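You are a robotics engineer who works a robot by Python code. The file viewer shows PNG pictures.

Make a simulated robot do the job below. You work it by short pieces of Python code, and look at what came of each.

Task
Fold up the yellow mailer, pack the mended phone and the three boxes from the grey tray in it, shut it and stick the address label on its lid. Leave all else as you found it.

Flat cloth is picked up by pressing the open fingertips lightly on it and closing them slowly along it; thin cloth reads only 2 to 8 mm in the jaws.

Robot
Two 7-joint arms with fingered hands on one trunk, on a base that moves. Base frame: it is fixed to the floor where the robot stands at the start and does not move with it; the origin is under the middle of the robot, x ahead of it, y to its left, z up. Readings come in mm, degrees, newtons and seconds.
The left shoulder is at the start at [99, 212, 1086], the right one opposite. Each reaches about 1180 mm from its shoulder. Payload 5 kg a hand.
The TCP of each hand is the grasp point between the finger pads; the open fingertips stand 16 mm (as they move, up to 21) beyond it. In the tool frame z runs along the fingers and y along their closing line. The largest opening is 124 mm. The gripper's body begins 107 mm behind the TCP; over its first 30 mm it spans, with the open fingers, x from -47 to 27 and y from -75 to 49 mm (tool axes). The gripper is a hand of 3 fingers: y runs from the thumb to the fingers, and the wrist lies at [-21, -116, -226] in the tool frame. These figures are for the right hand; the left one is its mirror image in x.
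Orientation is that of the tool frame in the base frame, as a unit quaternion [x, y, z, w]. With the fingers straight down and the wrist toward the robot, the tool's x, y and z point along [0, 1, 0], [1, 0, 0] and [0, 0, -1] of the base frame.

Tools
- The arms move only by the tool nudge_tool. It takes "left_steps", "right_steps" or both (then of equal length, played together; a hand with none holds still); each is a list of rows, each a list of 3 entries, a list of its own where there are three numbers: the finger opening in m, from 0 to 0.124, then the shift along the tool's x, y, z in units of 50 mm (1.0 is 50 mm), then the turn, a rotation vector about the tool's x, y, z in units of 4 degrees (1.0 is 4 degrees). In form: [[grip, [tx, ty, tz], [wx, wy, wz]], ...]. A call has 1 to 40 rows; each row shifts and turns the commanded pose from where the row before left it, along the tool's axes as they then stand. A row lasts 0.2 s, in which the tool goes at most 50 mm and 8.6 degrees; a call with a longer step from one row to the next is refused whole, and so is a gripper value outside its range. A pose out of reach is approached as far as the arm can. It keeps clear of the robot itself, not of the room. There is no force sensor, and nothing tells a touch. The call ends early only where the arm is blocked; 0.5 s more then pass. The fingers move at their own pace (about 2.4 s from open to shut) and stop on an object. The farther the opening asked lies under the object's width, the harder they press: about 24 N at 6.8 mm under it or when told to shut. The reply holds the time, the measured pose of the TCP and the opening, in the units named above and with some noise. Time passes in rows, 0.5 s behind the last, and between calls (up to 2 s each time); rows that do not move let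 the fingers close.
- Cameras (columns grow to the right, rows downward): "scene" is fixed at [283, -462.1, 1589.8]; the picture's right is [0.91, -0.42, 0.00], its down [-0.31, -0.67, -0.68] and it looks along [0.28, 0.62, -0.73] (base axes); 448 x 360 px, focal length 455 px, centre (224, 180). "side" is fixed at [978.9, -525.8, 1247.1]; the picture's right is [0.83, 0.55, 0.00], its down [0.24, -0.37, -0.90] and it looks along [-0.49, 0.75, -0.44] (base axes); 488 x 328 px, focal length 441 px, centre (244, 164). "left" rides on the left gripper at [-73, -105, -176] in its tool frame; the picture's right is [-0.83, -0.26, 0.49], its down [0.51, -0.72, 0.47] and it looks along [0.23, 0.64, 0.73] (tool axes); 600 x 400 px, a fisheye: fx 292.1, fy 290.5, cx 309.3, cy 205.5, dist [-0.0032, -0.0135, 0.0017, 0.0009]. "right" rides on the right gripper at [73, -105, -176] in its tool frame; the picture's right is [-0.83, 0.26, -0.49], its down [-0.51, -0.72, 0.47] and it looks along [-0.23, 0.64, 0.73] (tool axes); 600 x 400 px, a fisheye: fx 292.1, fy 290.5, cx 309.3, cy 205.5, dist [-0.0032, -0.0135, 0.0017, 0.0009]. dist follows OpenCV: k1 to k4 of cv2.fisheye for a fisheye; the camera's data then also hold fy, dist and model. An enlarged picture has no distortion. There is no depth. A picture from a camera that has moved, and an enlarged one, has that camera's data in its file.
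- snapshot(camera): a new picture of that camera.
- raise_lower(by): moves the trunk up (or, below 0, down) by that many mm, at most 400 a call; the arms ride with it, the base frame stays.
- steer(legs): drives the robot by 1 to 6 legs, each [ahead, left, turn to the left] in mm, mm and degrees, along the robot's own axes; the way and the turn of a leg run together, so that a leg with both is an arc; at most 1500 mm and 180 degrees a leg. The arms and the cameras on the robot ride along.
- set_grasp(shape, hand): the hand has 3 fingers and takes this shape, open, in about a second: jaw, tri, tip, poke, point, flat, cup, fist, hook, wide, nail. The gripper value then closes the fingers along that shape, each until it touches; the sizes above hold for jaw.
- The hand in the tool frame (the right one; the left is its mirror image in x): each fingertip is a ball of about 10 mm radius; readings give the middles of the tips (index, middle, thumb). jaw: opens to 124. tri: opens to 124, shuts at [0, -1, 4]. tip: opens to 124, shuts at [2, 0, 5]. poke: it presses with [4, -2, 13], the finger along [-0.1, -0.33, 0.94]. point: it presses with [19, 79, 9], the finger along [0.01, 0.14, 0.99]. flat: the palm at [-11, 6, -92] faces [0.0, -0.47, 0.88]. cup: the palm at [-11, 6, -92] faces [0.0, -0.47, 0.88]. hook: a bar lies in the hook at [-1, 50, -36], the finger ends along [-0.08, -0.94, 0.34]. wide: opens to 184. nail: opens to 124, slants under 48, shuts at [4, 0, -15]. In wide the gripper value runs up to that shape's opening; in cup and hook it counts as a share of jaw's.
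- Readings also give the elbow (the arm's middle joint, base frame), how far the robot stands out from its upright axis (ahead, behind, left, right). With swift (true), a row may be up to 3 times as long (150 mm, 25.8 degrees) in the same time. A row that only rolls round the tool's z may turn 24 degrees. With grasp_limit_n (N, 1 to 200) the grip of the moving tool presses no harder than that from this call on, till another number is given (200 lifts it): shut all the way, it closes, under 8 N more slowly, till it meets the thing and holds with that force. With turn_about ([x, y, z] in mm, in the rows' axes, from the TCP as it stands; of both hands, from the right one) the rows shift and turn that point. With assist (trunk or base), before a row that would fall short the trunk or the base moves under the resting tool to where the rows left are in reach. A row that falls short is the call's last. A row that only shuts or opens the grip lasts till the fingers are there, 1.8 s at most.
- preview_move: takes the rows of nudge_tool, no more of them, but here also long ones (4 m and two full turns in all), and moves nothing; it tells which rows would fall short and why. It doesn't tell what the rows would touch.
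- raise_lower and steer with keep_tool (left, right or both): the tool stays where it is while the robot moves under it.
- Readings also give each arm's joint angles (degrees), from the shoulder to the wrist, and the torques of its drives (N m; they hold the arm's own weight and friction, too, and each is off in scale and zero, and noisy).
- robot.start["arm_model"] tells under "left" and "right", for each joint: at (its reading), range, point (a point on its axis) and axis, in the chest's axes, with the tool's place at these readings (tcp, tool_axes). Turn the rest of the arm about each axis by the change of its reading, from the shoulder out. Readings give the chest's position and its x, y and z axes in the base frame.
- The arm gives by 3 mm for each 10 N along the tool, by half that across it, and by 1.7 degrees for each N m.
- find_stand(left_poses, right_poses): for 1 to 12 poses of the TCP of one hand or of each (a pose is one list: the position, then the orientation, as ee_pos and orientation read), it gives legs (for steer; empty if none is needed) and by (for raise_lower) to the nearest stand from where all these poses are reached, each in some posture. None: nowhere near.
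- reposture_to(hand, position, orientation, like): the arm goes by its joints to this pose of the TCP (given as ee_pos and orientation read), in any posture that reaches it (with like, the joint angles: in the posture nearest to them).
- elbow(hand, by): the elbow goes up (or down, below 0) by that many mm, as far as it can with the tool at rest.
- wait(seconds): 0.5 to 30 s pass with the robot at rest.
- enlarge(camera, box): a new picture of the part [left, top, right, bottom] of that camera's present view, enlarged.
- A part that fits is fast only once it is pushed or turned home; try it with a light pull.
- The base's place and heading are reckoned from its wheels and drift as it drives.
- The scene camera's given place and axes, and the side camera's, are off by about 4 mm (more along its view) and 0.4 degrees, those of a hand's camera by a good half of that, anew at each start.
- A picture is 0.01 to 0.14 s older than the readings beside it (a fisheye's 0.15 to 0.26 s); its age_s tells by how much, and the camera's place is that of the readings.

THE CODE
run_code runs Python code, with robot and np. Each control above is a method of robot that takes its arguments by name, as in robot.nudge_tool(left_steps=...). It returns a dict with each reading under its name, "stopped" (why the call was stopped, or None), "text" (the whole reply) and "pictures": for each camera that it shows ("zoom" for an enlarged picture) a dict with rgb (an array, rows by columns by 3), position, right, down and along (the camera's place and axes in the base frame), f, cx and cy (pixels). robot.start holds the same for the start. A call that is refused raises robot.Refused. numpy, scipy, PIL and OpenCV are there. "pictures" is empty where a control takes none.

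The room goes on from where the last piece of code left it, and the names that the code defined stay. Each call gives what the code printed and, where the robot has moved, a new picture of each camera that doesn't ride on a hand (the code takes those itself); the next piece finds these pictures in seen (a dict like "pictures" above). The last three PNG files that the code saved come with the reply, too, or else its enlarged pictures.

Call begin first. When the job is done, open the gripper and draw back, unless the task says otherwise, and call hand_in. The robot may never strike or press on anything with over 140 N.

Request:
begin()

```text
The code runs in /workdir/runs/start0.
time_s: 0.0
left_ee_pos: [585.0, 386.3, 1055.7]
left_orientation: [0.707, 0.707, 0.0, 0.0]
left_grip_width: 123.6
left_shape: jaw
left_fingertips: [[-8.6, 71.5, 4.3], [15.9, 70.7, 4.9], [0.6, -72.1, 1.9]]
left_joint angles: [81.0, 67.8, -5.7, 129.2, 74.2, -105.7, 39.7]
left_joint torques: [22.51, 18.76, 13.06, -1.11, -0.55, 1.35, -0.04]
left_elbow: [252.0, 655.0, 982.1]
right_ee_pos: [830.8, -98.3, 1045.7]
right_orientation: [0.707, 0.708, 0.0, 0.0]
right_grip_width: 123.6
right_shape: jaw
right_fingertips: [[8.8, 71.2, 4.2], [-15.7, 72.0, 5.8], [-0.3, -71.9, 1.3]]
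right_joint angles: [122.3, 35.1, -61.7, 99.5, -121.8, 96.7, -125.8]
right_joint torques: [38.35, -0.77, 15.53, 1.94, -1.36, -1.05, 0.01]
right_elbow: [507.3, -462.2, 1075.7]
trunk travel left (down, up): [-275.0, 288.0]
robot x, y, heading: [1.9, -2.2, 0.1]
stands out: [926.0, 297.0, 749.0, 554.0]
chest position: [82.5, 0.4, 1098.0]
chest axes: [[0.8074, 0.0, -0.59], [0.0, 1.0, 0.0], [0.59, 0.0, 0.8074]]
at 0 s; pictures: scene, side
```

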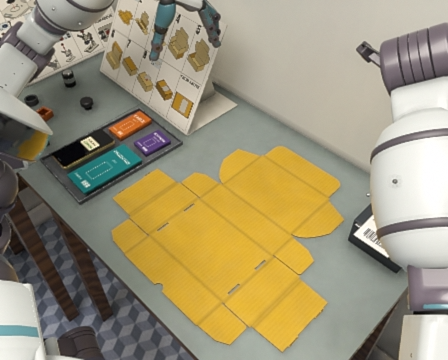

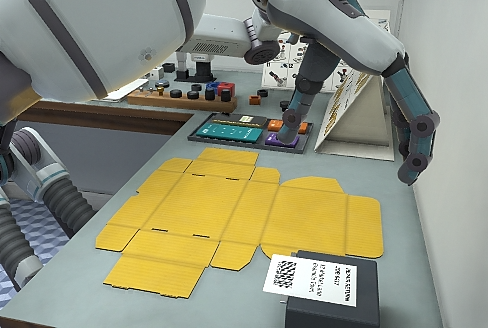

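```python
print(robot.start.keys())
print(robot.start['arm_model'])
for k,v in robot.start['pictures'].items():
    print(k,{a:b for a,b in v.items() if a!='rgb'})
r=robot.enlarge(camera='scene',box=[90,0,250,140])
r=robot.enlarge(camera='scene',box=[100,130,360,360])
r=robot.enlarge(camera='scene',box=[30,90,200,220])
```

```text
dict_keys(['stopped', 'text', 'time_s', 'left_ee_pos', 'left_orientation', 'left_grip_width', 'left_shape', 'left_fingertips', 'left_joint angles', 'left_joint torques', 'left_elbow', 'right_ee_pos', 'right_orientation', 'right_grip_width', 'right_shape', 'right_fingertips', 'right_joint angles', 'right_joint torques', 'right_elbow', 'trunk travel left (down, up)', 'robot x, y, heading', 'stands out', 'chest position', 'chest axes', 'pictures', 'arm_model'])
{'left': {'at': [80.98, 67.79, -5.75, 129.19, 74.19, -105.71, 39.69], 'range': [[-66.0, 170.0], [-23.0, 147.0], [-147.0, 147.0], [2.0, 144.0], [-164.0, 164.0], [-115.0, 115.0], [-172.0, 172.0]], 'point': [[20.0, 127.9, 0.0], [20.0, 211.7, 0.0], [73.6, 344.6, -8.5], [207.5, 653.3, 6.4], [217.3, 591.4, 138.1], [204.0, 406.9, 374.6], [256.6, 406.9, 358.7]], 'axis': [[0.0, -1.0, 0.0], [0.1567, 0.0, 0.9876], [-0.3733, -0.9258, 0.0592], [0.8941, -0.3761, -0.2433], [0.0441, 0.6144, -0.7878], [-0.1853, -0.7698, -0.6108], [-0.957, 0.0001, 0.2902]], 'slides': [False, False, False, False, False, False, False], 'tcp': [430.5, 385.5, 260.8], 'tool_axes': [[-0.0001, 1.0, -0.0005], [0.8077, 0.0003, 0.5897], [0.5897, -0.0003, -0.8077]]}, 'right': {'at': [122.3, 35.06, -61.68, 99.52, -121.8, 96.66, -125.78], 'range': [[-66.0, 170.0], [-23.0, 147.0], [-147.0, 147.0], [2.0, 144.0], [-164.0, 164.0], [-115.0, 115.0], [-172.0, 172.0]], 'point': [[20.0, -128.0, 0.0], [20.0, -211.7, 0.0], [119.3, -294.2, 62.8], [357.2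, -460.7, 233.3], [390.9, -362.9, 336.1], [408.0, -121.0, 513.2], [460.7, -120.9, 497.3]], 'axis': [[0.0, -1.0, 0.0], [0.5344, 0.0, -0.8453], [0.6919, -0.5745, 0.4374], [-0.7007, -0.3883, 0.5985], [0.0572, 0.8057, 0.5896], [-0.235, 0.5848, -0.7764], [0.9571, 0.0001, -0.2897]], 'slides': [False, False, False, False, False, False, False], 'tcp': [634.6, -99.6, 399.4], 'tool_axes': [[0.0, 1.0, 0.0001], [0.8074, 0.0, 0.59], [0.59, 0.0001, -0.8074]]}}
scene {'position': array([ 283. , -462.1, 1589.8]), 'right': array([ 0.9086, -0.4177,  0.    ]), 'down': array([-0.3069, -0.6677, -0.6782]), 'along': array([ 0.2833,  0.6162, -0.7349]), 'f': 454.6, 'cx': 224.0, 'cy': 180.0, 'age_s': 0.098}
right {'position': array([ 726.4,  -25.3, 1222.4]), 'right': array([ 0.262 , -0.8299,  0.4926]), 'down': array([-0.7217, -0.5073, -0.4708]), 'along': array([ 0.6406, -0.2322, -0.7319]), 'f': 292.1, 'cx': 309.3, 'cy': 205.5, 'fy': 290.5, 'dist': array([-0.0032, -0.0135,  0.0017,  0.0009]), 'model': 'fisheye', 'age_s': 0.237}
left {'position': array([ 480.2,  311.9, 1230.7]), 'right': array([-0.2622, -0.83  , -0.4923]), 'down': array([-0.7218,  0.5073, -0.4707]), 'along': array([ 0.6404,  0.2319, -0.7322]), 'f': 292.1, 'cx': 309.3, 'cy': 205.5, 'fy': 290.5, 'dist': array([-0.0032, -0.0135,  0.0017,  0.0009]), 'model': 'fisheye', 'age_s': 0.152}
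side {'position': array([ 978.9, -525.8, 1247.1]), 'right': array([0.8347, 0.5508, 0.    ]), 'down': array([ 0.2431, -0.3683, -0.8974]), 'along': array([-0.4942,  0.749 , -0.4413]), 'f': 440.9, 'cx': 244.0, 'cy': 164.0, 'age_s': 0.085}
at 0 s; pictures: 002_zoom.png, 003_zoom.png, 004_zoom.png
```

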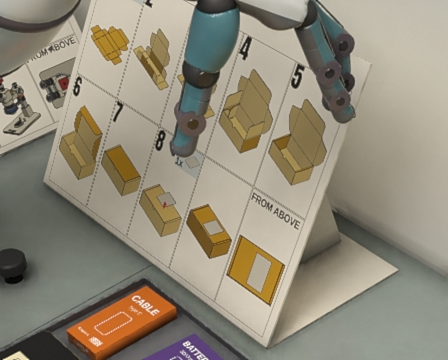

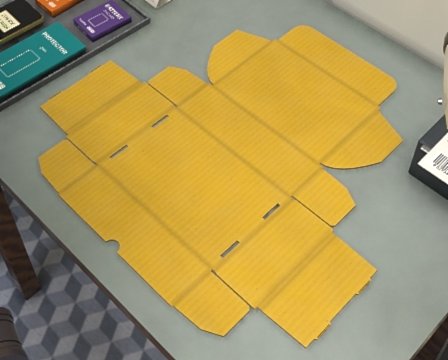

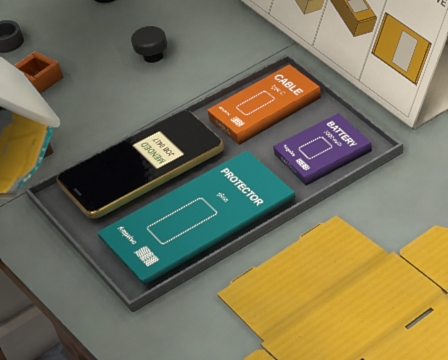

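```python
from PIL import Image
import cv2
def save(pic,name,scale=1):
    im=Image.fromarray(pic['rgb'] if isinstance(pic,dict) else pic)
    if scale!=1: im=im.resize((int(im.width*scale),int(im.height*scale)),Image.LANCZOS)
    im.save(name)
L0=robot.snapshot(camera='left')['pictures']['left']
R0=robot.snapshot(camera='right')['pictures']['right']
save(L0,'l.png',2);save(R0,'r.png',2)
```

```text
at 0 s; pictures: l.png, r.png
```

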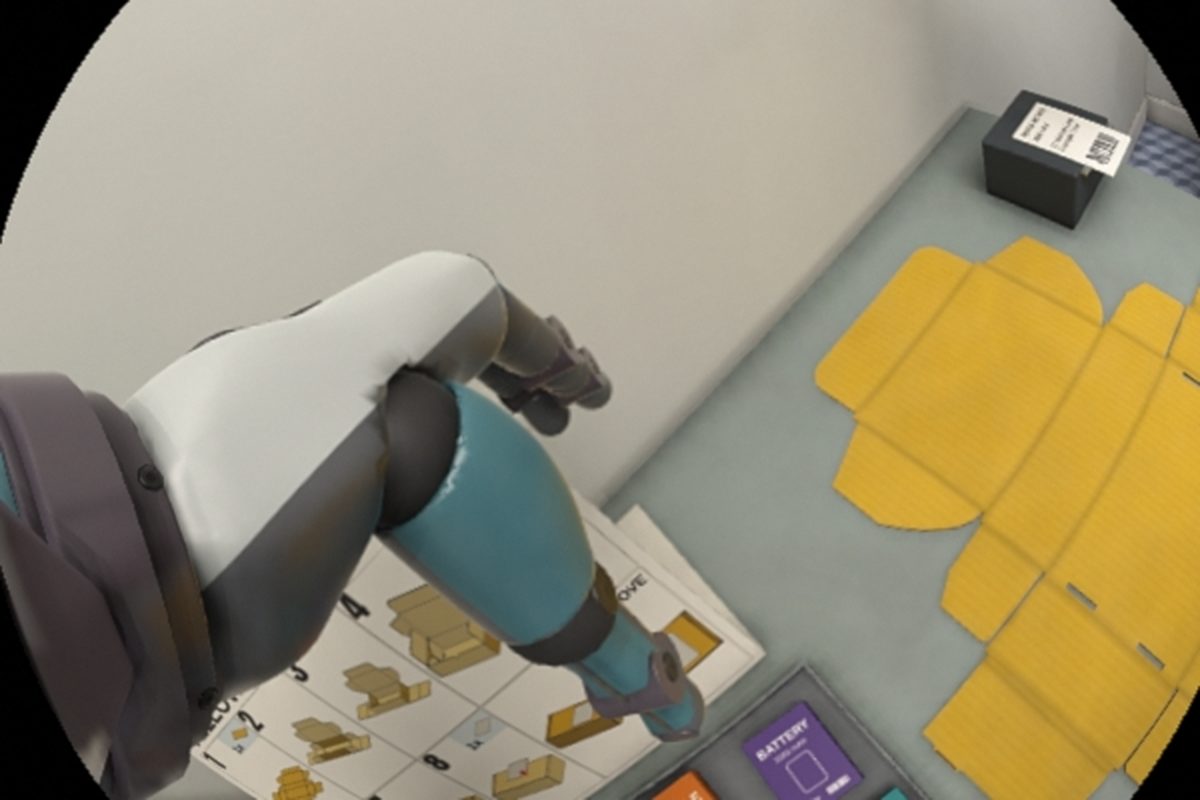

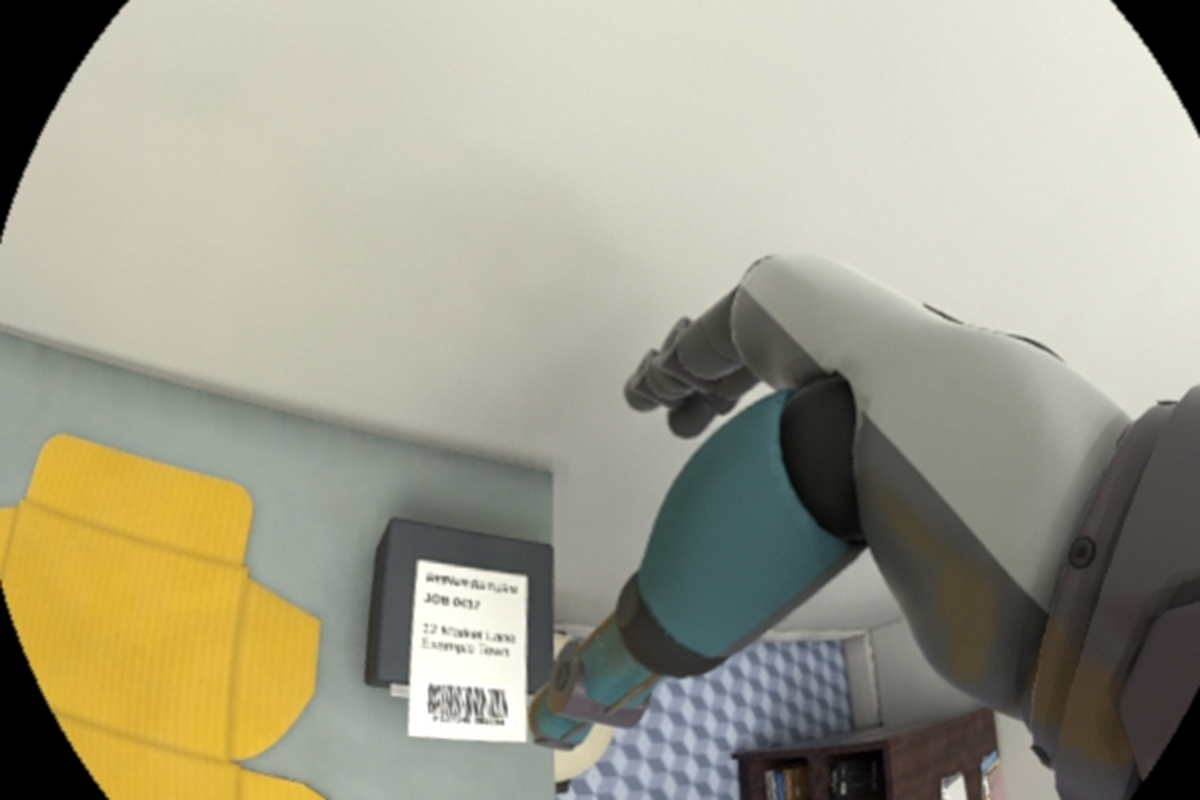

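```python
from scipy.spatial.transform import Rotation as Rot, Slerp
np.set_printoptions(precision=2,suppress=True,linewidth=160)
def ray(p,u,v):
    x=(u-p['cx'])/p['f']; y=(v-p['cy'])/p.get('fy',p['f'])
    if p.get('model')=='fisheye':
        td=np.hypot(x,y); k=p['dist']; t=td
        for i in range(20):
            t=td/(1+k[0]*t**2+k[1]*t**4+k[2]*t**6+k[3]*t**8)
        s=np.sin(t)/max(td,1e-9); d=np.array([x*s,y*s,np.cos(t)])
    else: d=np.array([x,y,1.])
    w=d[0]*p['right']+d[1]*p['down']+d[2]*p['along']
    return w/np.linalg.norm(w)
def proj(p,P):
    P=np.asarray(P,float); d=P-p['position']
    x=d@p['right'];y=d@p['down'];z=d@p['along']
    if p.get('model')=='fisheye':
        r=np.hypot(x,y);t=np.arctan2(r,z);k=p['dist']
        td=t*(1+k[0]*t**2+k[1]*t**4+k[2]*t**6+k[3]*t**8); s=td/np.maximum(r,1e-9)
        return np.stack([p['cx']+p['f']*x*s,p['cy']+p['fy']*y*s],-1)
    return np.stack([p['cx']+p['f']*x/z,p['cy']+p.get('fy',p['f'])*y/z],-1)
def onz(p,u,v,z):
    d=ray(p,u,v); return p['position']+d*(z-p['position'][2])/d[2]
def tri(*obs):
    A=np.zeros((3,3));b=np.zeros(3);L=[]
    for p,u,v in obs:
        d=ray(p,u,v);M=np.eye(3)-np.outer(d,d);A+=M;b+=M@p['position'];L.append((M,p['position']))
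    X=np.linalg.solve(A,b)
    return X,[round(float(np.linalg.norm(M@(X-o))),1) for M,o in L]
def zoom(cam,box): return robot.enlarge(camera=cam,box=[int(b) for b in box])['pictures']['zoom']
def snap(cam): return robot.snapshot(camera=cam)['pictures'][cam]
S0=robot.start['pictures']['scene'];D0=robot.start['pictures']['side']
ZS=zoom('scene',[100,130,360,360]); ZD=zoom('side',[80,135,400,310])
print({a:b for a,b in ZS.items() if a!='rgb'},ZS['rgb'].shape,ZD['rgb'].shape)
save(ZS,'a.png',2.5);save(ZD,'b.png',2.5)
```

```text
{'position': array([ 283. , -462.1, 1589.8]), 'right': array([ 0.91, -0.42,  0.  ]), 'down': array([-0.31, -0.67, -0.68]), 'along': array([ 0.28,  0.62, -0.73]), 'f': 711.6, 'cx': 214.6, 'cy': 78.3, 'age_s': 0.098} (360, 448, 3) (328, 488, 3)
at 0 s; pictures: a.png, b.png
```

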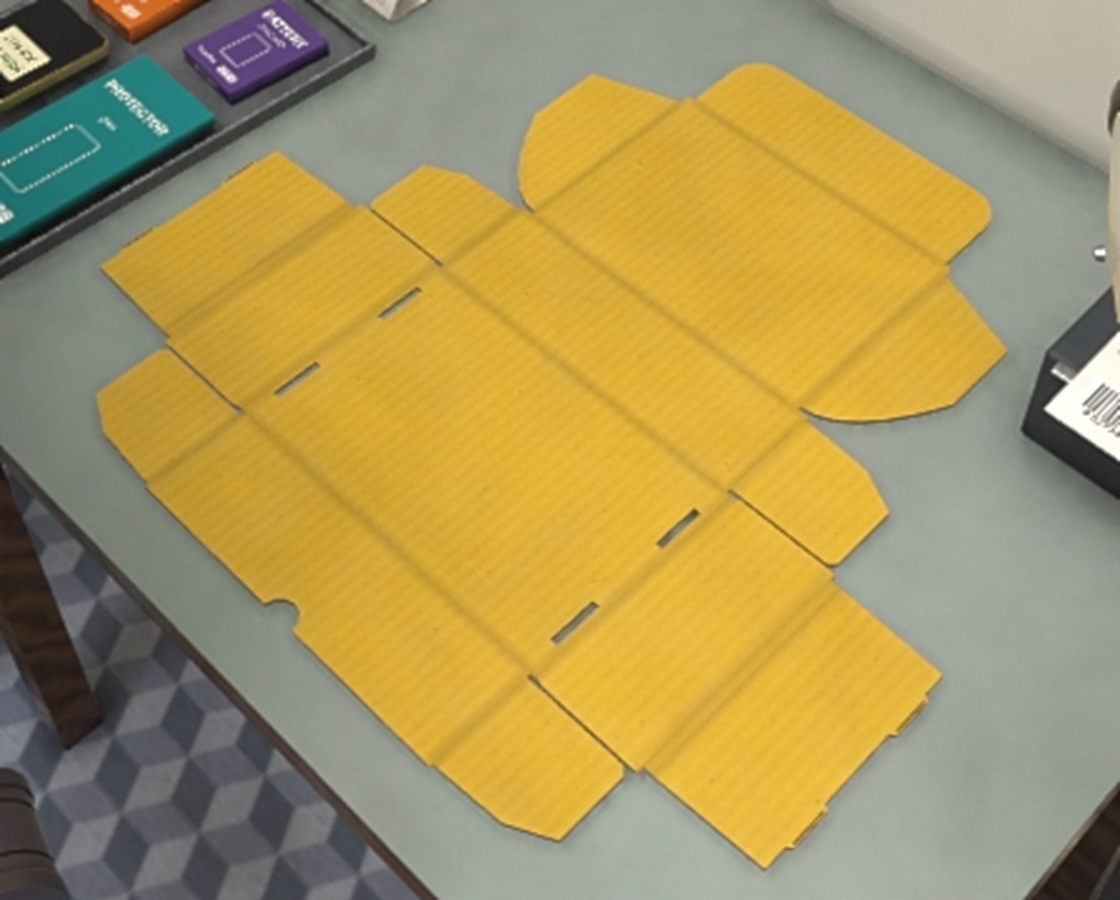

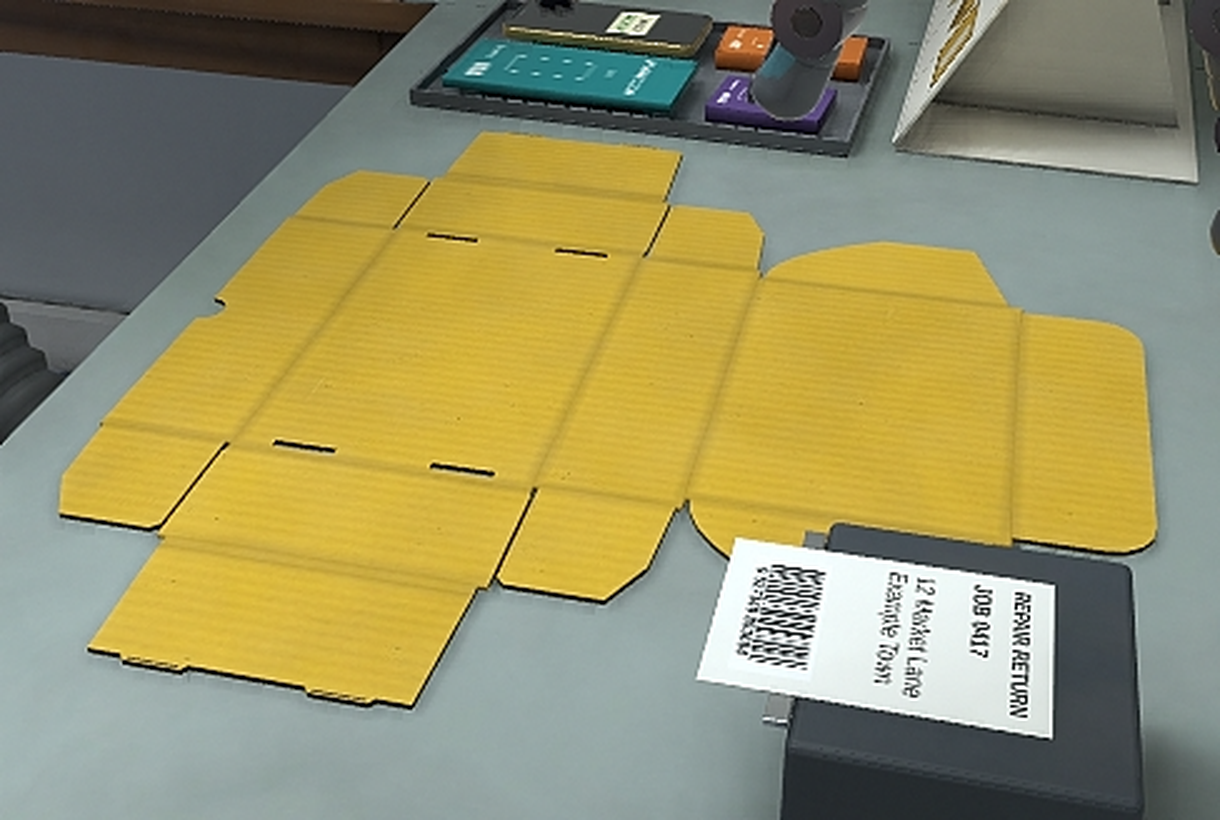

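```python
pairs={'R_in_front':((766,868),(88,651)),'R_in_back':((941,678),(415,706)),'L_in_front':((101,267),(481,131)),'L_in_back':((276,152),(683,152)),
'baseFR':((531,677),(228,443)),'baseBR':((731,492),(535,488)),'baseFL':((241,411),(395,228)),'baseBL':((441,265),(645,257)),
'earFR':((558,839),(60,514)),'earBR':((888,513),(607,600))}
for k,(a,b) in pairs.items():
    print(k,*tri((ZS,a[0]/2.5,a[1]/2.5),(ZD,b[0]/2.5,b[1]/2.5)))
def topview(p,z,x0,x1,y0,y1,s=1.5):
    # image up = +x, left = +y
    xs=np.arange(x1,x0,-1/s);ys=np.arange(y1,y0,-1/s)
    X,Y=np.meshgrid(xs,ys,indexing='ij')
    uv=proj(p,np.stack([X,Y,np.full_like(X,z)],-1)).astype(np.float32)
    im=cv2.remap(p['rgb'],uv[...,0],uv[...,1],cv2.INTER_CUBIC)
    im=np.ascontiguousarray(im)
    for x in range(int(np.ceil(x0/50))*50,int(x1),50):
        r=int((x1-x)*s);cv2.line(im,(0,r),(12,r),(255,0,0),1);cv2.putText(im,str(x),(14,r+4),0,0.4,(255,0,0),1)
    for y in range(int(np.ceil(y0/50))*50,int(y1),50):
        c=int((y1-y)*s);cv2.line(im,(c,0),(c,12),(255,0,0),1);cv2.putText(im,str(y),(c-12,24),0,0.4,(255,0,0),1)
    return im
```

```text
R_in_front [ 513.49 -210.28  788.36] [1.1, 1.1]
R_in_back [ 640.13 -161.89  785.85] [2.5, 2.5]
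L_in_front [335.89 269.35 790.09] [4.5, 4.5]
L_in_back [462.09 319.56 787.04] [4.9, 4.9]
baseFR [456.21 -78.54 789.09] [2.5, 2.5]
baseBR [597.72 -25.45 787.94] [2.1, 2.1]
baseFL [377.67 134.27 789.01] [3.1, 3.1]
baseBL [519.38 187.23 787.58] [3.2, 3.2]
earFR [ 433.43 -158.1   788.91] [1.8, 1.8]
earBR [667.46 -70.53 786.42] [2.3, 2.3]
at 0 s; pictures: none, as the robot has not moved
```

```python
save(topview(S0,788,150,1000,-350,650,1.1),'a.png');save(topview(D0,788,150,1000,-350,650,1.1),'b.png')
z=zoom('scene',[0,0,140,120]);save(z,'c.png',2)
```

```text
at 0 s; pictures: a.png, b.png, c.png
```

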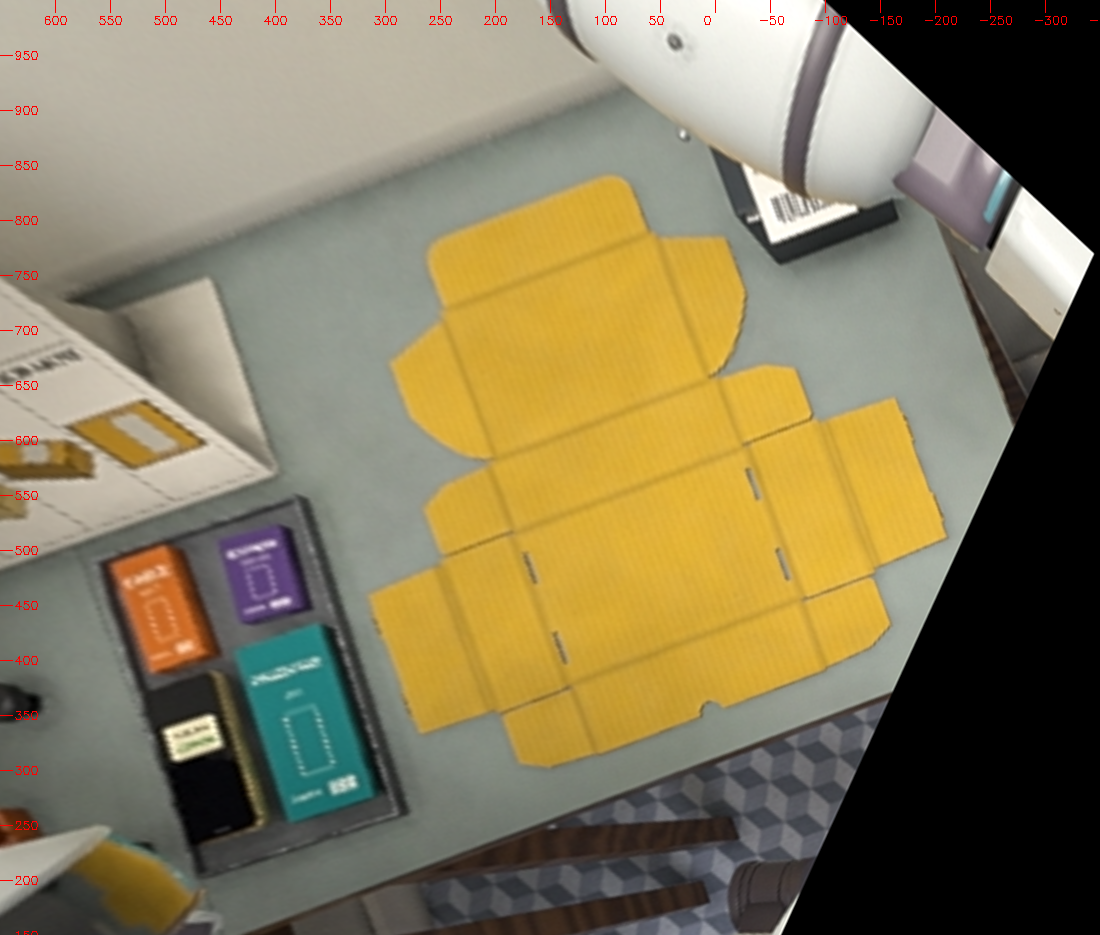

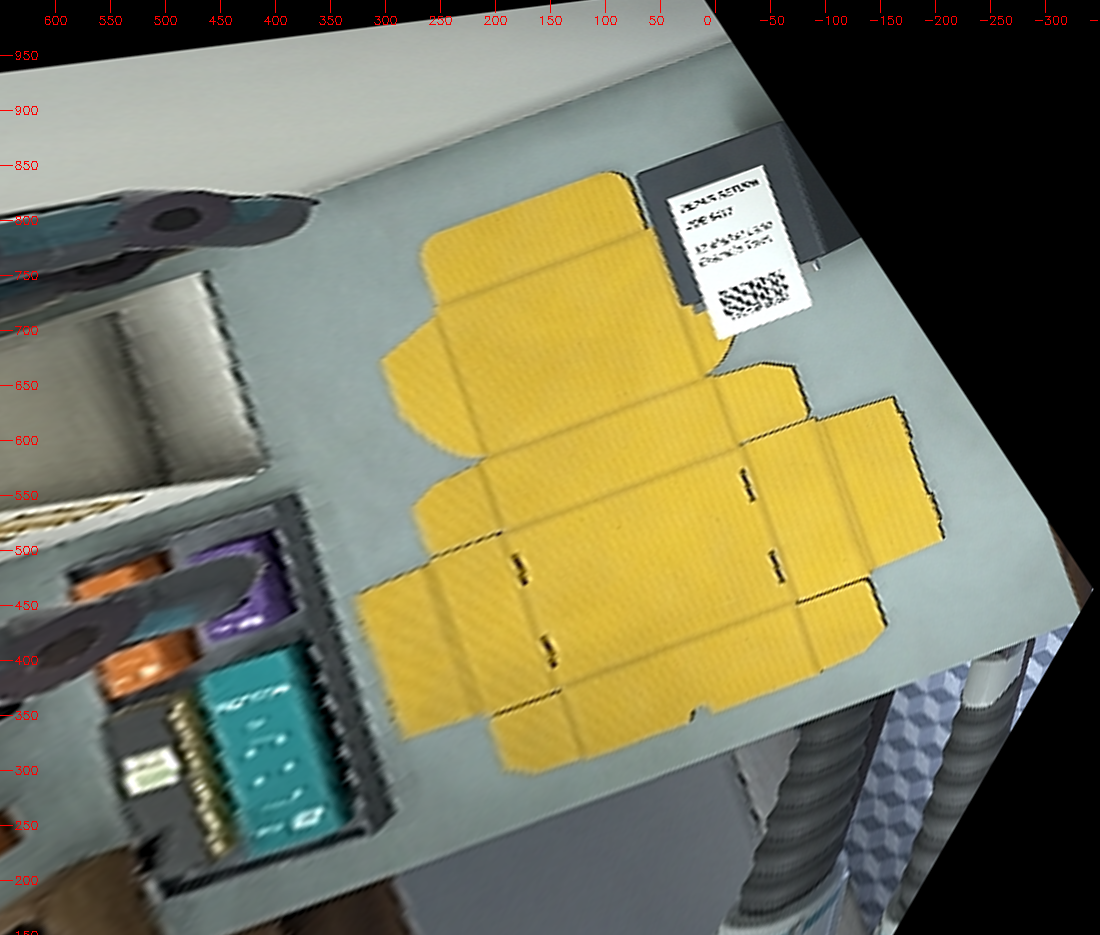

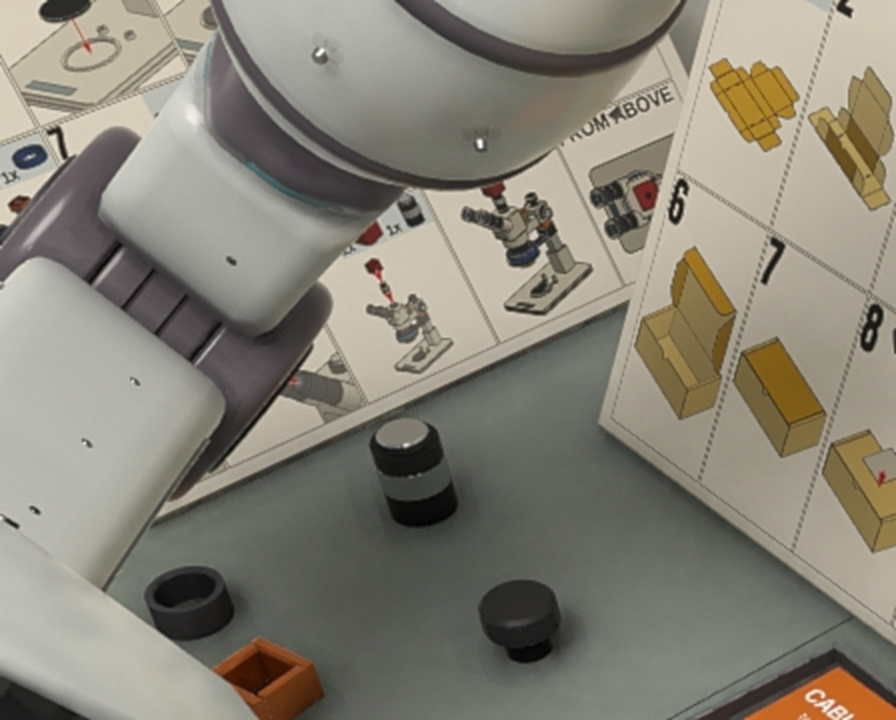

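```python
save(zoom('side',[85,215,215,305]),'a.png',2)
save(zoom('side',[290,170,400,270]),'b.png',2)
save(zoom('side',[255,240,395,328]),'c.png',2)
```

```text
at 0 s; pictures: a.png, b.png, c.png
```

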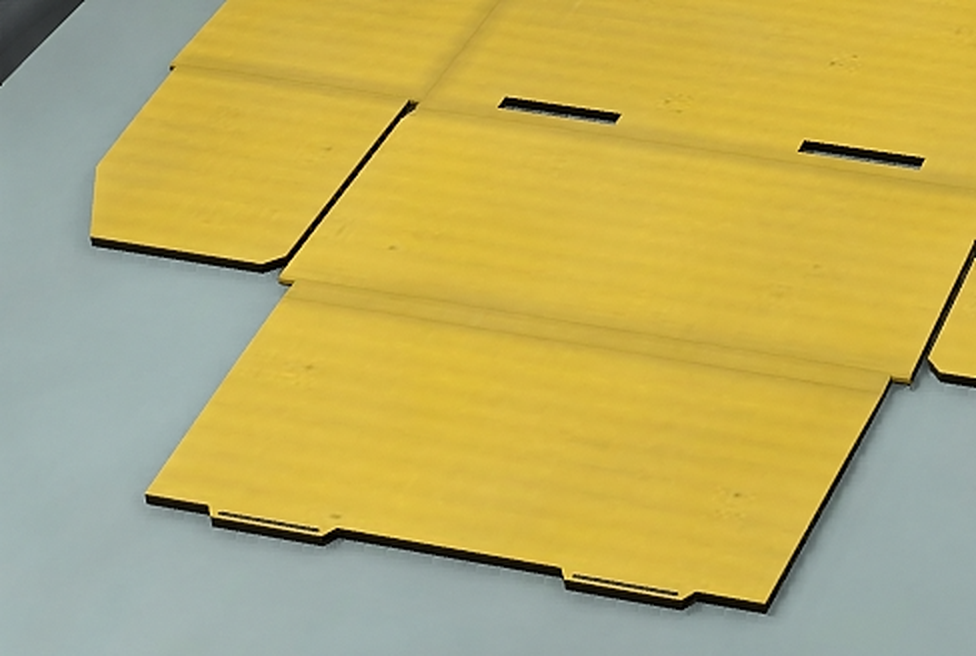

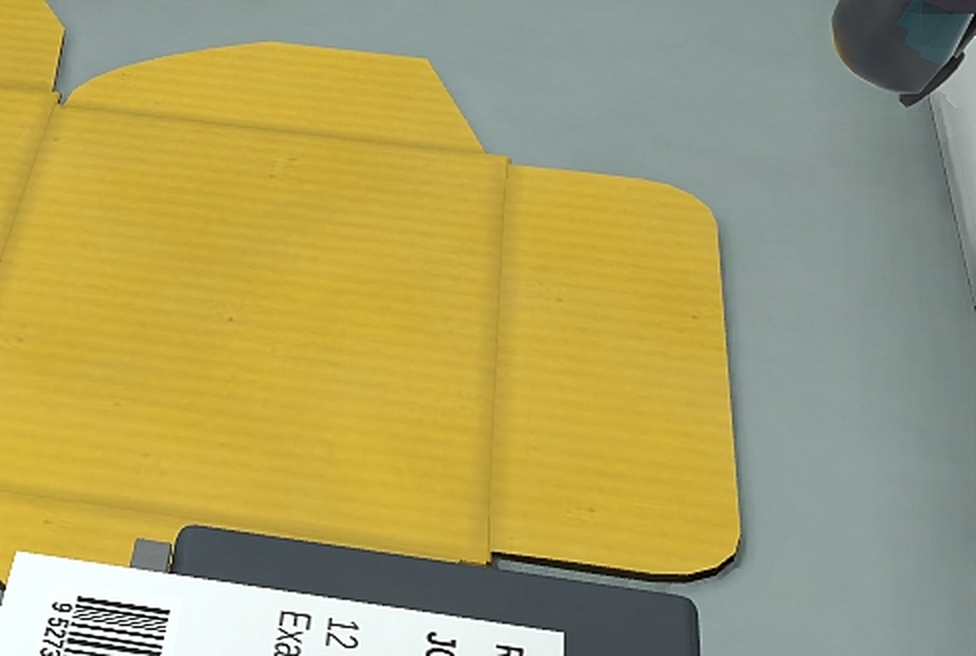

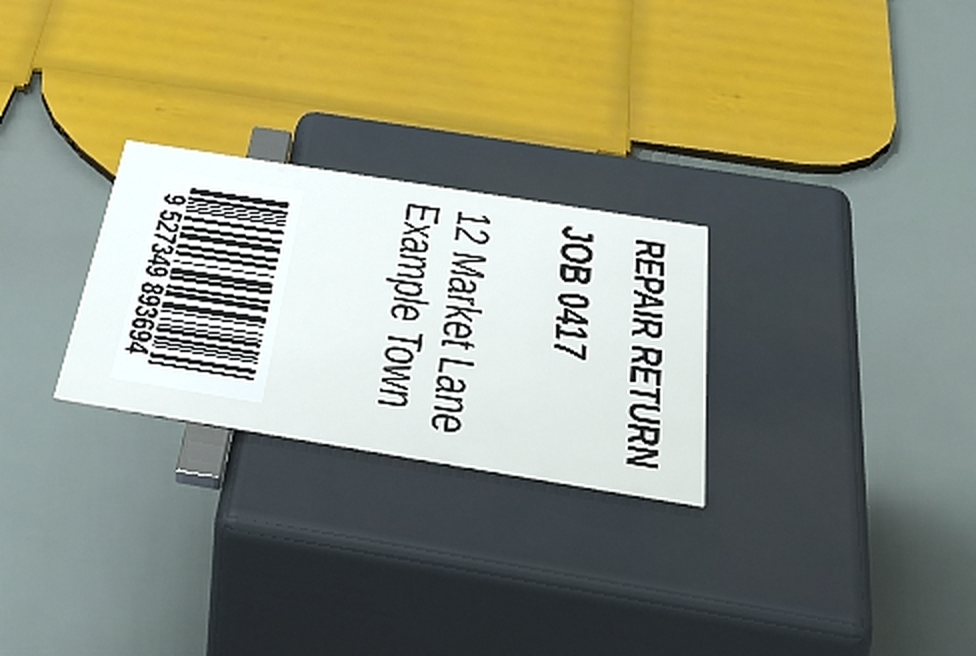

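```python
TH=np.radians(20.5); O=np.array([487.7,54.4,787.0])
RT=Rot.from_euler('z',TH).as_matrix()
def W(p): return O+np.asarray(p,float)@RT.T
def T(P): return (np.asarray(P,float)-O)@RT
DOWN=np.array([[0,1,0],[1,0,0],[0,0,-1.]])  # columns: tool x,y,z in table frame
def Rx(a): return Rot.from_euler('x',a,degrees=True).as_matrix()
def Ry(a): return Rot.from_euler('y',a,degrees=True).as_matrix()
def Rz(a): return Rot.from_euler('z',a,degrees=True).as_matrix()
last=robot.start
CMD={};GR={'left':0.124,'right':0.124}
def meas(h,r=None):
    r=r or last
    return T(r[h+'_ee_pos']), RT.T@Rot.from_quat(r[h+'_orientation']).as_matrix()
def sync(h=None):
    for k in ([h] if h else ['left','right']): CMD[k]=meas(k)
sync()
def upd(r):
    global last
    last=r
    if r.get('stopped'): print('STOPPED:',r['stopped'])
    return r
def tips(h,r=None):
    r=r or last;p,R=meas(h,r); return p+np.array(r[h+'_fingertips'])@R.T
def status(hs=('left','right')):
    for h in hs:
        p,R=meas(h);pc,Rc=CMD[h]
        print(h,'pos',p,'err',p-pc,'rerr',np.degrees(Rot.from_matrix(R@Rc.T).as_rotvec()),'grip',last[h+'_grip_width'],last[h+'_shape'])
        print('   joints',last[h+'_joint angles'],'elbow',T(last[h+'_elbow']).round())
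def nsteps(a,b,v,w):
    return max(1,int(np.ceil(max(np.linalg.norm(b[0]-a[0])/v,np.degrees(Rot.from_matrix(a[1].T@b[1]).magnitude())/w)-1e-6)))
def interp(a,b,n):
    rv=Rot.from_matrix(a[1].T@b[1]).as_rotvec()
    return [(a[0]+(b[0]-a[0])*i/n, a[1]@Rot.from_rotvec(rv*i/n).as_matrix()) for i in range(1,n+1)]
def rows_of(start,poses,grips):
    rows=[];p,R=start
    for (q,Q),g in zip(poses,grips):
        t=R.T@(q-p)/50; w=np.degrees(Rot.from_matrix(R.T@Q).as_rotvec())/4
        rows.append([float(g),[float(x) for x in t],[float(x) for x in w]]);p,R=q,Q
    return rows
def plan(wps,v=30,w=7):
    # wps: dict hand-> list of (pos,R[,grip]) (same length for both)
    out={h:([],[]) for h in wps}; cur={h:CMD[h] for h in wps}; g={h:GR[h] for h in wps}
    n=len(next(iter(wps.values())))
    for i in range(n):
        tg={}
        for h in wps:
            x=wps[h][i]
            tg[h]=(np.array(x[0],float) if x[0] is not None else cur[h][0], x[1] if len(x)>1 and x[1] is not None else cur[h][1])
        k=max(nsteps(cur[h],tg[h],v,w) for h in wps)
        for h in wps:
            x=wps[h][i]; g1=x[2] if len(x)>2 and x[2] is not None else g[h]
            out[h][0].extend(interp(cur[h],tg[h],k)); out[h][1].extend([g1]*k); cur[h]=tg[h]; g[h]=g1
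    return out
def go(left=None,right=None,v=30,w=7,**kw):
    wps={h:x for h,x in (('left',left),('right',right)) if x is not None}
    out=plan(wps,v,w); n=len(next(iter(out.values()))[0])
    for s in range(0,n,40):
        args={h+'_steps':rows_of(CMD[h],out[h][0][s:s+40],out[h][1][s:s+40]) for h in out}
        r=upd(robot.nudge_tool(**args,**kw))
        for h in out: CMD[h]=out[h][0][min(n,s+40)-1]; GR[h]=out[h][1][min(n,s+40)-1]
        if r.get('stopped'):
            print(r['text'][:600])
            for h in out: sync(h)
            return False
    return True
def preview(left=None,right=None,v=100,w=25):
    wps={h:x for h,x in (('left',left),('right',right)) if x is not None}
    out=plan(wps,v,w)
    args={h+'_steps':rows_of(CMD[h],out[h][0],out[h][1]) for h in out}
    r=robot.preview_move(**args); return r
status()
r=preview(left=[((0,300,330),DOWN)]); print(r['text']); print(r.keys())
```

```text
left pos [207.37 276.81 268.7 ] err [0. 0. 0.] rerr [0. 0. 0.] grip 123.6 jaw
   joints [81.0, 67.8, -5.7, 129.2, 74.2, -105.7, 39.7] elbow [-10. 645. 195.]
right pos [ 267.9  -263.19  258.7 ] err [0. 0. 0.] rerr [0. 0. 0.] grip 123.6 jaw
   joints [122.3, 35.1, -61.7, 99.5, -121.8, 96.7, -125.8] elbow [-163. -491.  289.]
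left hand would fall short: row 3 (row 3: joint 4 at its end (1 is at the shoulder); short by 67.0 mm and 6.0 degrees; the last pose is in reach with the trunk moved by -50.0 mm; with assist the robot looks for a place from which the rows are in reach)
left fingertips at the last pose, as now bent (base frame): [[451.0, 351.0, 1112.0], [443.0, 374.0, 1111.0], [314.0, 309.0, 1114.0]]
dict_keys(['stopped', 'text', 'left hand would fall short', 'left fingertips at the last pose, as now bent (base frame)', 'pictures'])
at 0 s; pictures: scene, side
```

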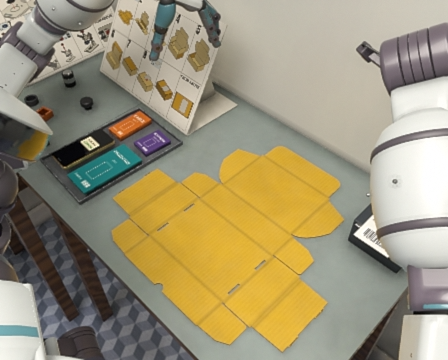

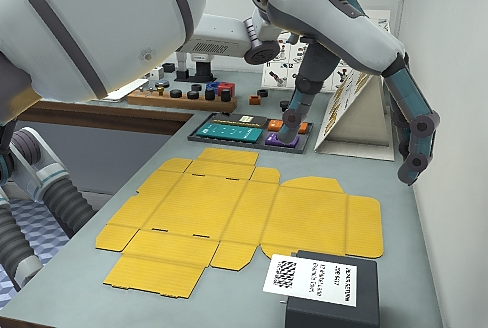

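```python
AM=robot.start['arm_model']
from scipy.optimize import least_squares
def chest(r=None):
    r=r or last
    return T(r['chest position']), RT.T@np.array(r['chest axes']).T
def rotm(a,t):
    K=np.array([[0,-a[2],a[1]],[a[2],0,-a[0]],[-a[1],a[0],0]]);return np.eye(3)+np.sin(t)*K+(1-np.cos(t))*K@K
_A={h:(np.array(AM[h]['at']),np.array(AM[h]['point']),np.array(AM[h]['axis'])/np.linalg.norm(AM[h]['axis'],axis=1)[:,None],np.array(AM[h]['tcp']),np.array(AM[h]['tool_axes']).T,np.array(AM[h]['range'])) for h in AM}
def fk(h,q,ch=None,full=False):
    at,pt,ax,tcp,tax,rg=_A[h]; cp,cR=ch or chest()
    R=cR.copy();t=cp.copy();P=[];AX=[]
    for i in range(7):
        P.append(R@pt[i]+t);AX.append(R@ax[i])
        Ri=rotm(ax[i],np.radians(q[i]-at[i])); t=t+R@(pt[i]-Ri@pt[i]); R=R@Ri
    if full: return R@tcp+t,R@tax,np.array(P),np.array(AX)
    return R@tcp+t,R@tax
def ik(h,p,R,q0,ch=None,it=80,mid=0.0):
    rg=_A[h][5];q=np.array(q0,float)
    for k in range(it):
        pp,RR,P,AX=fk(h,q,ch,True)
        e=np.r_[(p-pp)/300,Rot.from_matrix(R@RR.T).as_rotvec()]
        if np.linalg.norm(e)<1e-3 and not mid: break
        J=np.vstack([np.cross(AX,pp-P).T/300,AX.T])
        Jw=J.copy()
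        for rep in range(3):
            Ji=Jw.T@np.linalg.inv(Jw@Jw.T+1e-3*np.eye(6)); dq=Ji@e
            if mid and k<it-10:
                c=(q-rg.mean(1))/((rg[:,1]-rg[:,0])/2); dq+=(np.eye(7)-Ji@Jw)@(-mid*c**5)
            bad=((q<=rg[:,0]+1e-6)&(dq<0))|((q>=rg[:,1]-1e-6)&(dq>0))
            if not (bad&(np.abs(Jw).sum(0)>0)).any(): break
            Jw[:,bad]=0
        dq*=min(1,0.3/max(1e-9,np.abs(dq).max()))
        q=np.clip(q+np.degrees(dq),rg[:,0],rg[:,1])
    pp,RR=fk(h,q,ch)
    return q,np.linalg.norm(pp-p),np.degrees(Rot.from_matrix(R@RR.T).magnitude())
for h in ('left','right'):
    p,R,P,AX=fk(h,last[h+'_joint angles'],full=True);print(h,p,meas(h)[0]);print(P.round())
print(chest()); print(T([0,0,0]))
for k,(a,b) in pairs.items(): print(k,T(tri((ZS,a[0]/2.5,a[1]/2.5),(ZD,b[0]/2.5,b[1]/2.5))[0]))
```

```text
left [206.22 276.87 268.12] [207.37 276.81 268.7 ]
[[-339.  205.  299.]
 [-309.  284.  299.]
 [-227.  395.  261.]
 [  -9.  643.  194.]
 [  49.  555.  295.]
 [ 105.  338.  493.]
 [ 136.  326.  450.]]
right [ 267.13 -264.68  258.8 ] [ 267.9  -263.19  258.7 ]
[[-428.  -34.  299.]
 [-457. -113.  299.]
 [-377. -231.  291.]
 [-161. -490.  289.]
 [ -44. -429.  352.]
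 [ 151. -244.  484.]
 [ 182. -255.  441.]]
(array([-398.45,   91.32,  311.  ]), array([[ 0.76,  0.35,  0.55],
       [-0.28,  0.94, -0.21],
       [-0.59,  0.  ,  0.81]]))
[-475.87  119.84 -787.  ]
R_in_front [ -68.54 -256.95    1.36]
R_in_back [  67.03 -255.97   -1.15]
L_in_front [-66.92 254.5    3.09]
L_in_back [ 68.87 257.33   0.04]
baseFR [ -76.05 -113.49    2.09]
baseBR [  75.09 -113.33    0.94]
baseFL [-75.09 113.34   2.01]
baseBL [ 76.19 113.32   0.58]
earFR [-125.25 -180.03    1.91]
earBR [ 124.63 -179.97   -0.58]
at 0 s; pictures: none, as the robot has not moved
```

```python
r=preview(left=[((150,200,330),Rz(-20)@DOWN)],right=[((150,-250,330),Rz(-10)@DOWN)]); print(r['text'])
ok=go(left=[((150,200,330),Rz(-20)@DOWN)],right=[((150,-250,330),Rz(-10)@DOWN)])
status()
save(zoom('scene',[90,0,230,135]),'a.png',2.5)
save(snap('left'),'l.png',2);save(snap('right'),'r.png',2)
```

```text
every row is in reach
left fingertips at the last pose, as now bent (base frame): [[629.0, 285.0, 1112.0], [628.0, 310.0, 1111.0], [486.0, 293.0, 1114.0]]
right fingertips at the last pose, as now bent (base frame): [[784.0, -107.0, 1113.0], [790.0, -131.0, 1112.0], [645.0, -141.0, 1115.0]]
left pos [150.33 200.77 329.3 ] err [ 0.33  0.77 -0.7 ] rerr [ 0.15 -0.06 -0.01] grip 123.6 jaw
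   joints [113.3, 65.0, -32.3, 132.0, 82.1, -110.6, 55.9] elbow [ 46. 603. 277.]
right pos [ 148.83 -251.55  329.6 ] err [-1.17 -1.55 -0.4 ] rerr [-0.06  0.1   0.05] grip 123.6 jaw
   joints [125.2, 42.9, -54.3, 112.9, -108.8, 101.5, -129.4] elbow [-216. -528.  312.]
at 2 s; pictures: scene, side, a.png, l.png, r.png
```

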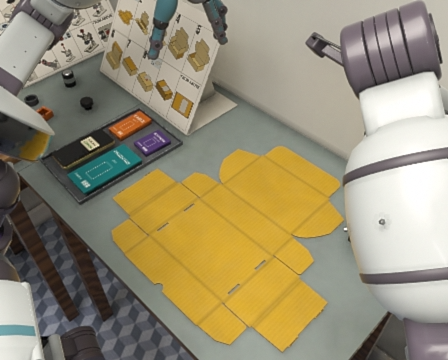

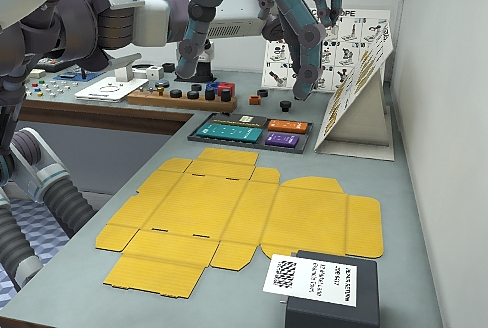

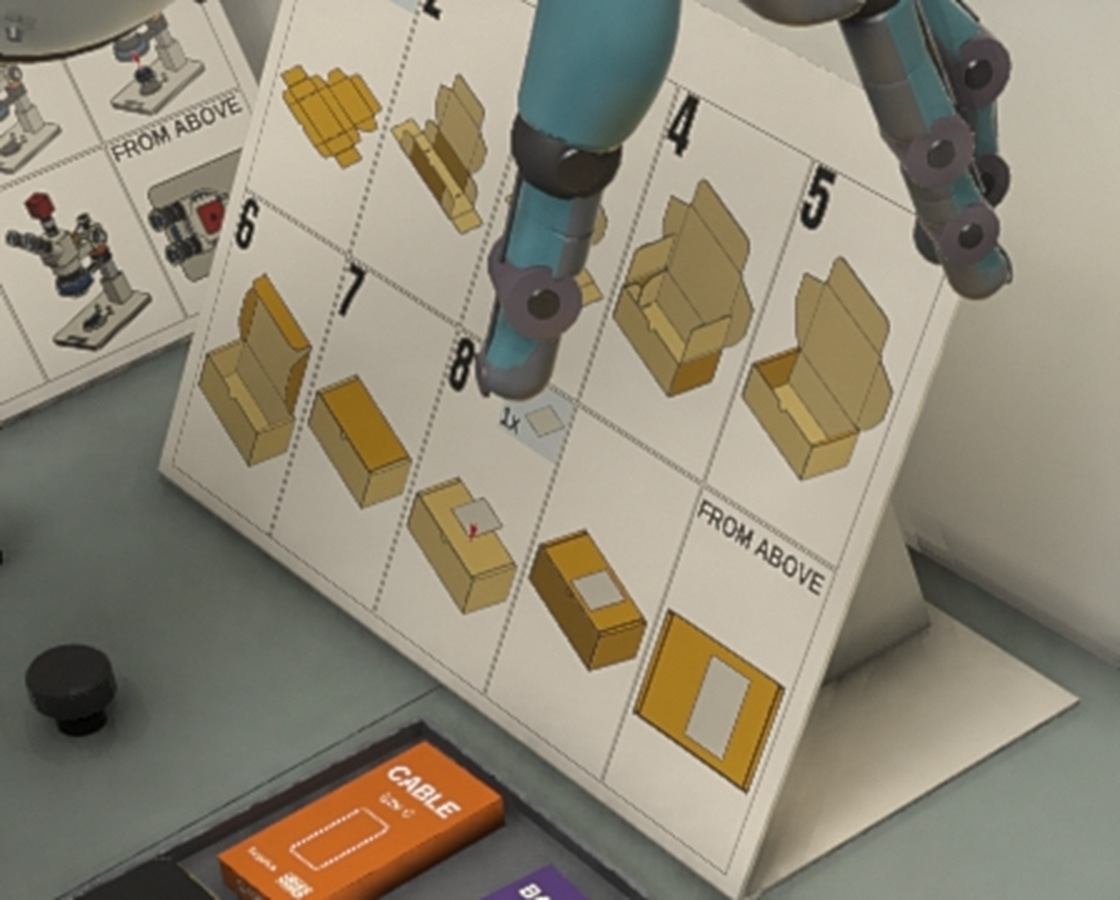

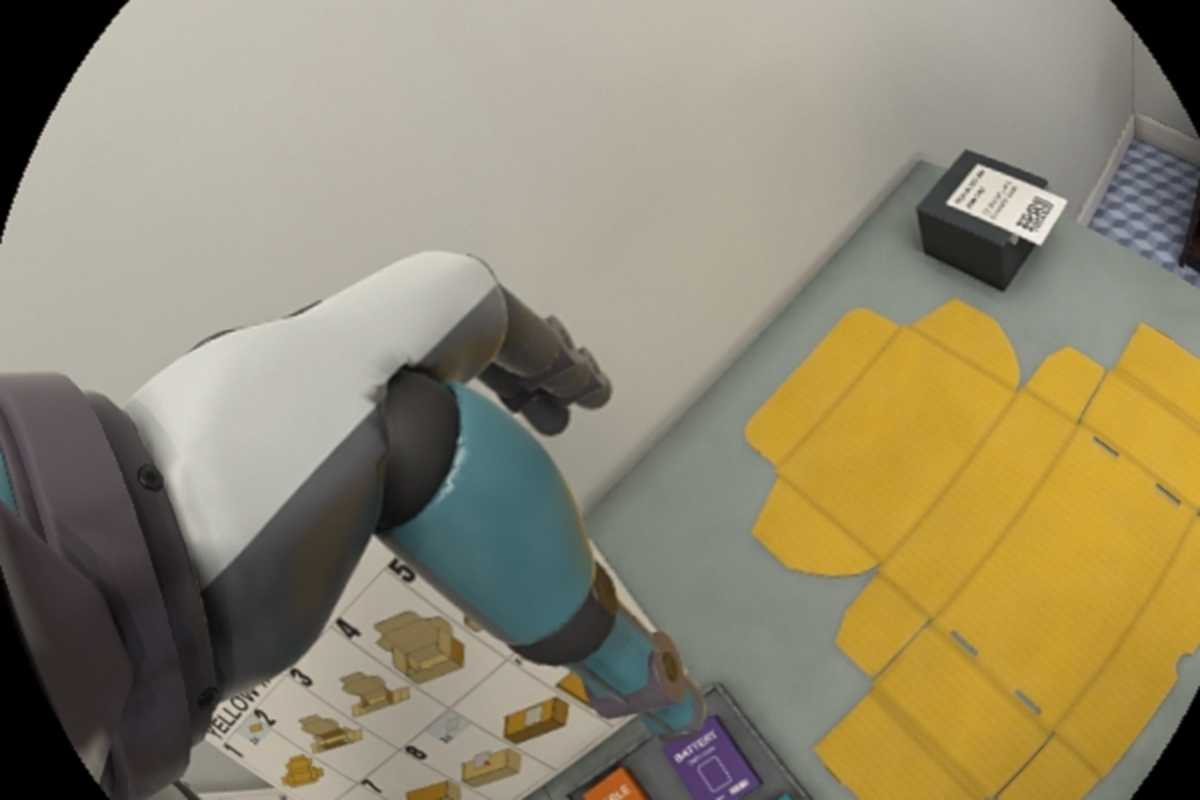

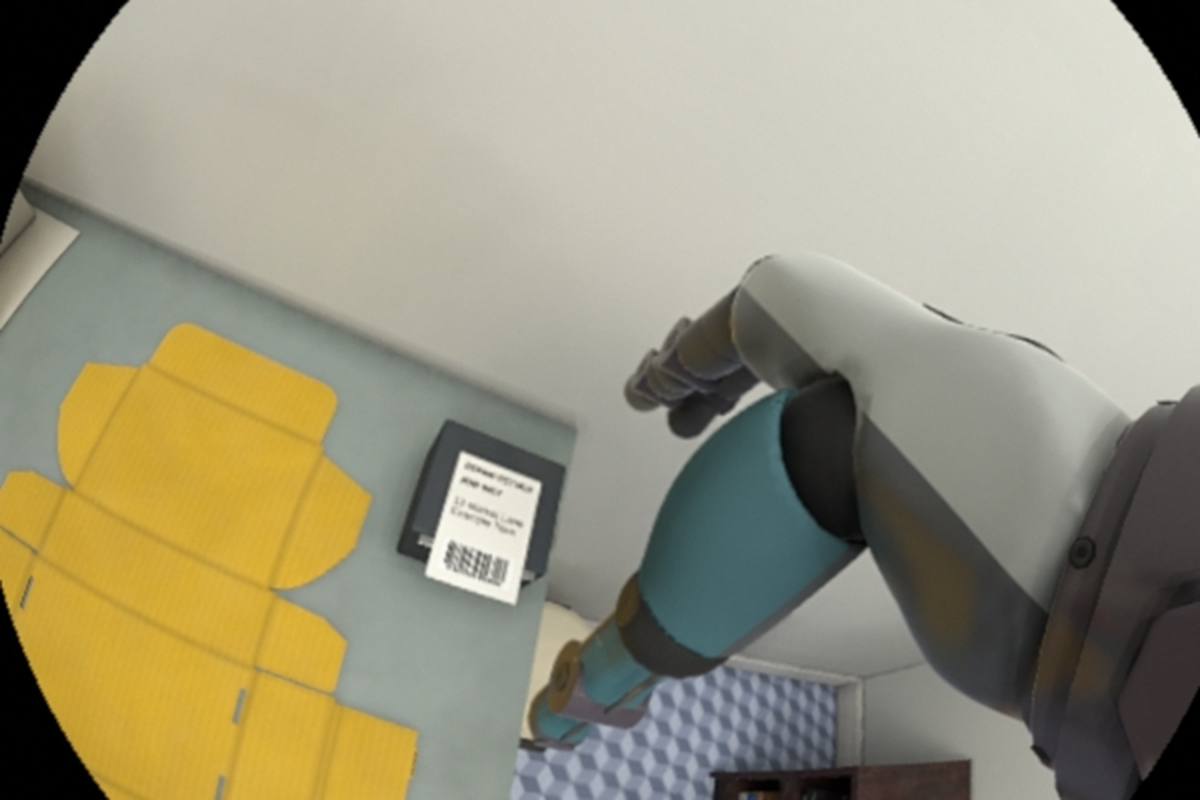

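```python
r=upd(robot.raise_lower(by=150));print(r['text']);sync();status();print(chest())
save(zoom('scene',[95,0,225,135]),'a.png',2.5)
save(zoom('scene',[160,75,215,130]),'b.png',2)
```

```text
time_s: 4.1
left_ee_pos: [559.0, 293.6, 1265.3]
left_orientation: [0.704, 0.71, 0.001, 0.0]
left_grip_width: 123.6
left_shape: jaw
left_fingertips: [[-8.6, 71.5, 4.3], [15.9, 70.7, 4.9], [0.6, -72.1, 1.9]]
left_joint angles: [100.9, 59.3, -27.4, 129.1, 77.4, -114.9, 53.2]
left_joint torques: [28.4, 5.76, 12.15, -3.56, -0.67, 1.06, -0.05]
left_elbow: [329.4, 613.4, 1187.3]
right_ee_pos: [716.3, -129.2, 1266.4]
right_orientation: [0.639, 0.769, -0.001, -0.001]
right_grip_width: 123.6
right_shape: jaw
right_fingertips: [[8.8, 71.2, 4.2], [-15.7, 72.0, 5.8], [-0.3, -71.9, 1.3]]
right_joint angles: [119.2, 42.3, -57.5, 108.7, -108.6, 98.8, -131.3]
right_joint torques: [35.74, -2.59, 14.2, -1.66, -1.56, -1.06, -0.1]
right_elbow: [445.2, -508.9, 1260.8]
trunk travel left (down, up): [-425.0, 138.0]
robot x, y, heading: [2.0, -2.2, 0.1]
stands out: [815.0, 261.0, 710.0, 604.0]
chest position: [56.7, -0.5, 1239.8]
chest axes: [[0.8838, 0.0, -0.4679], [0.0, 1.0, 0.0], [0.4679, 0.0, 0.8838]]
left pos [150.55 199.08 478.3 ] err [0. 0. 0.] rerr [0. 0. 0.] grip 123.6 jaw
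   joints [100.9, 59.3, -27.4, 129.1, 77.4, -114.9, 53.2] elbow [ 47. 579. 400.]
right pos [ 149.83 -252.03  479.4 ] err [0. 0. 0.] rerr [0. 0. 0.] grip 123.6 jaw
   joints [119.2, 42.3, -57.5, 108.7, -108.6, 98.8, -131.3] elbow [-237. -513.  474.]
(array([-422.93,   99.52,  452.8 ]), array([[ 0.83,  0.35,  0.44],
       [-0.31,  0.94, -0.16],
       [-0.47,  0.  ,  0.88]]))
at 4 s; pictures: scene, side, a.png, b.png
```

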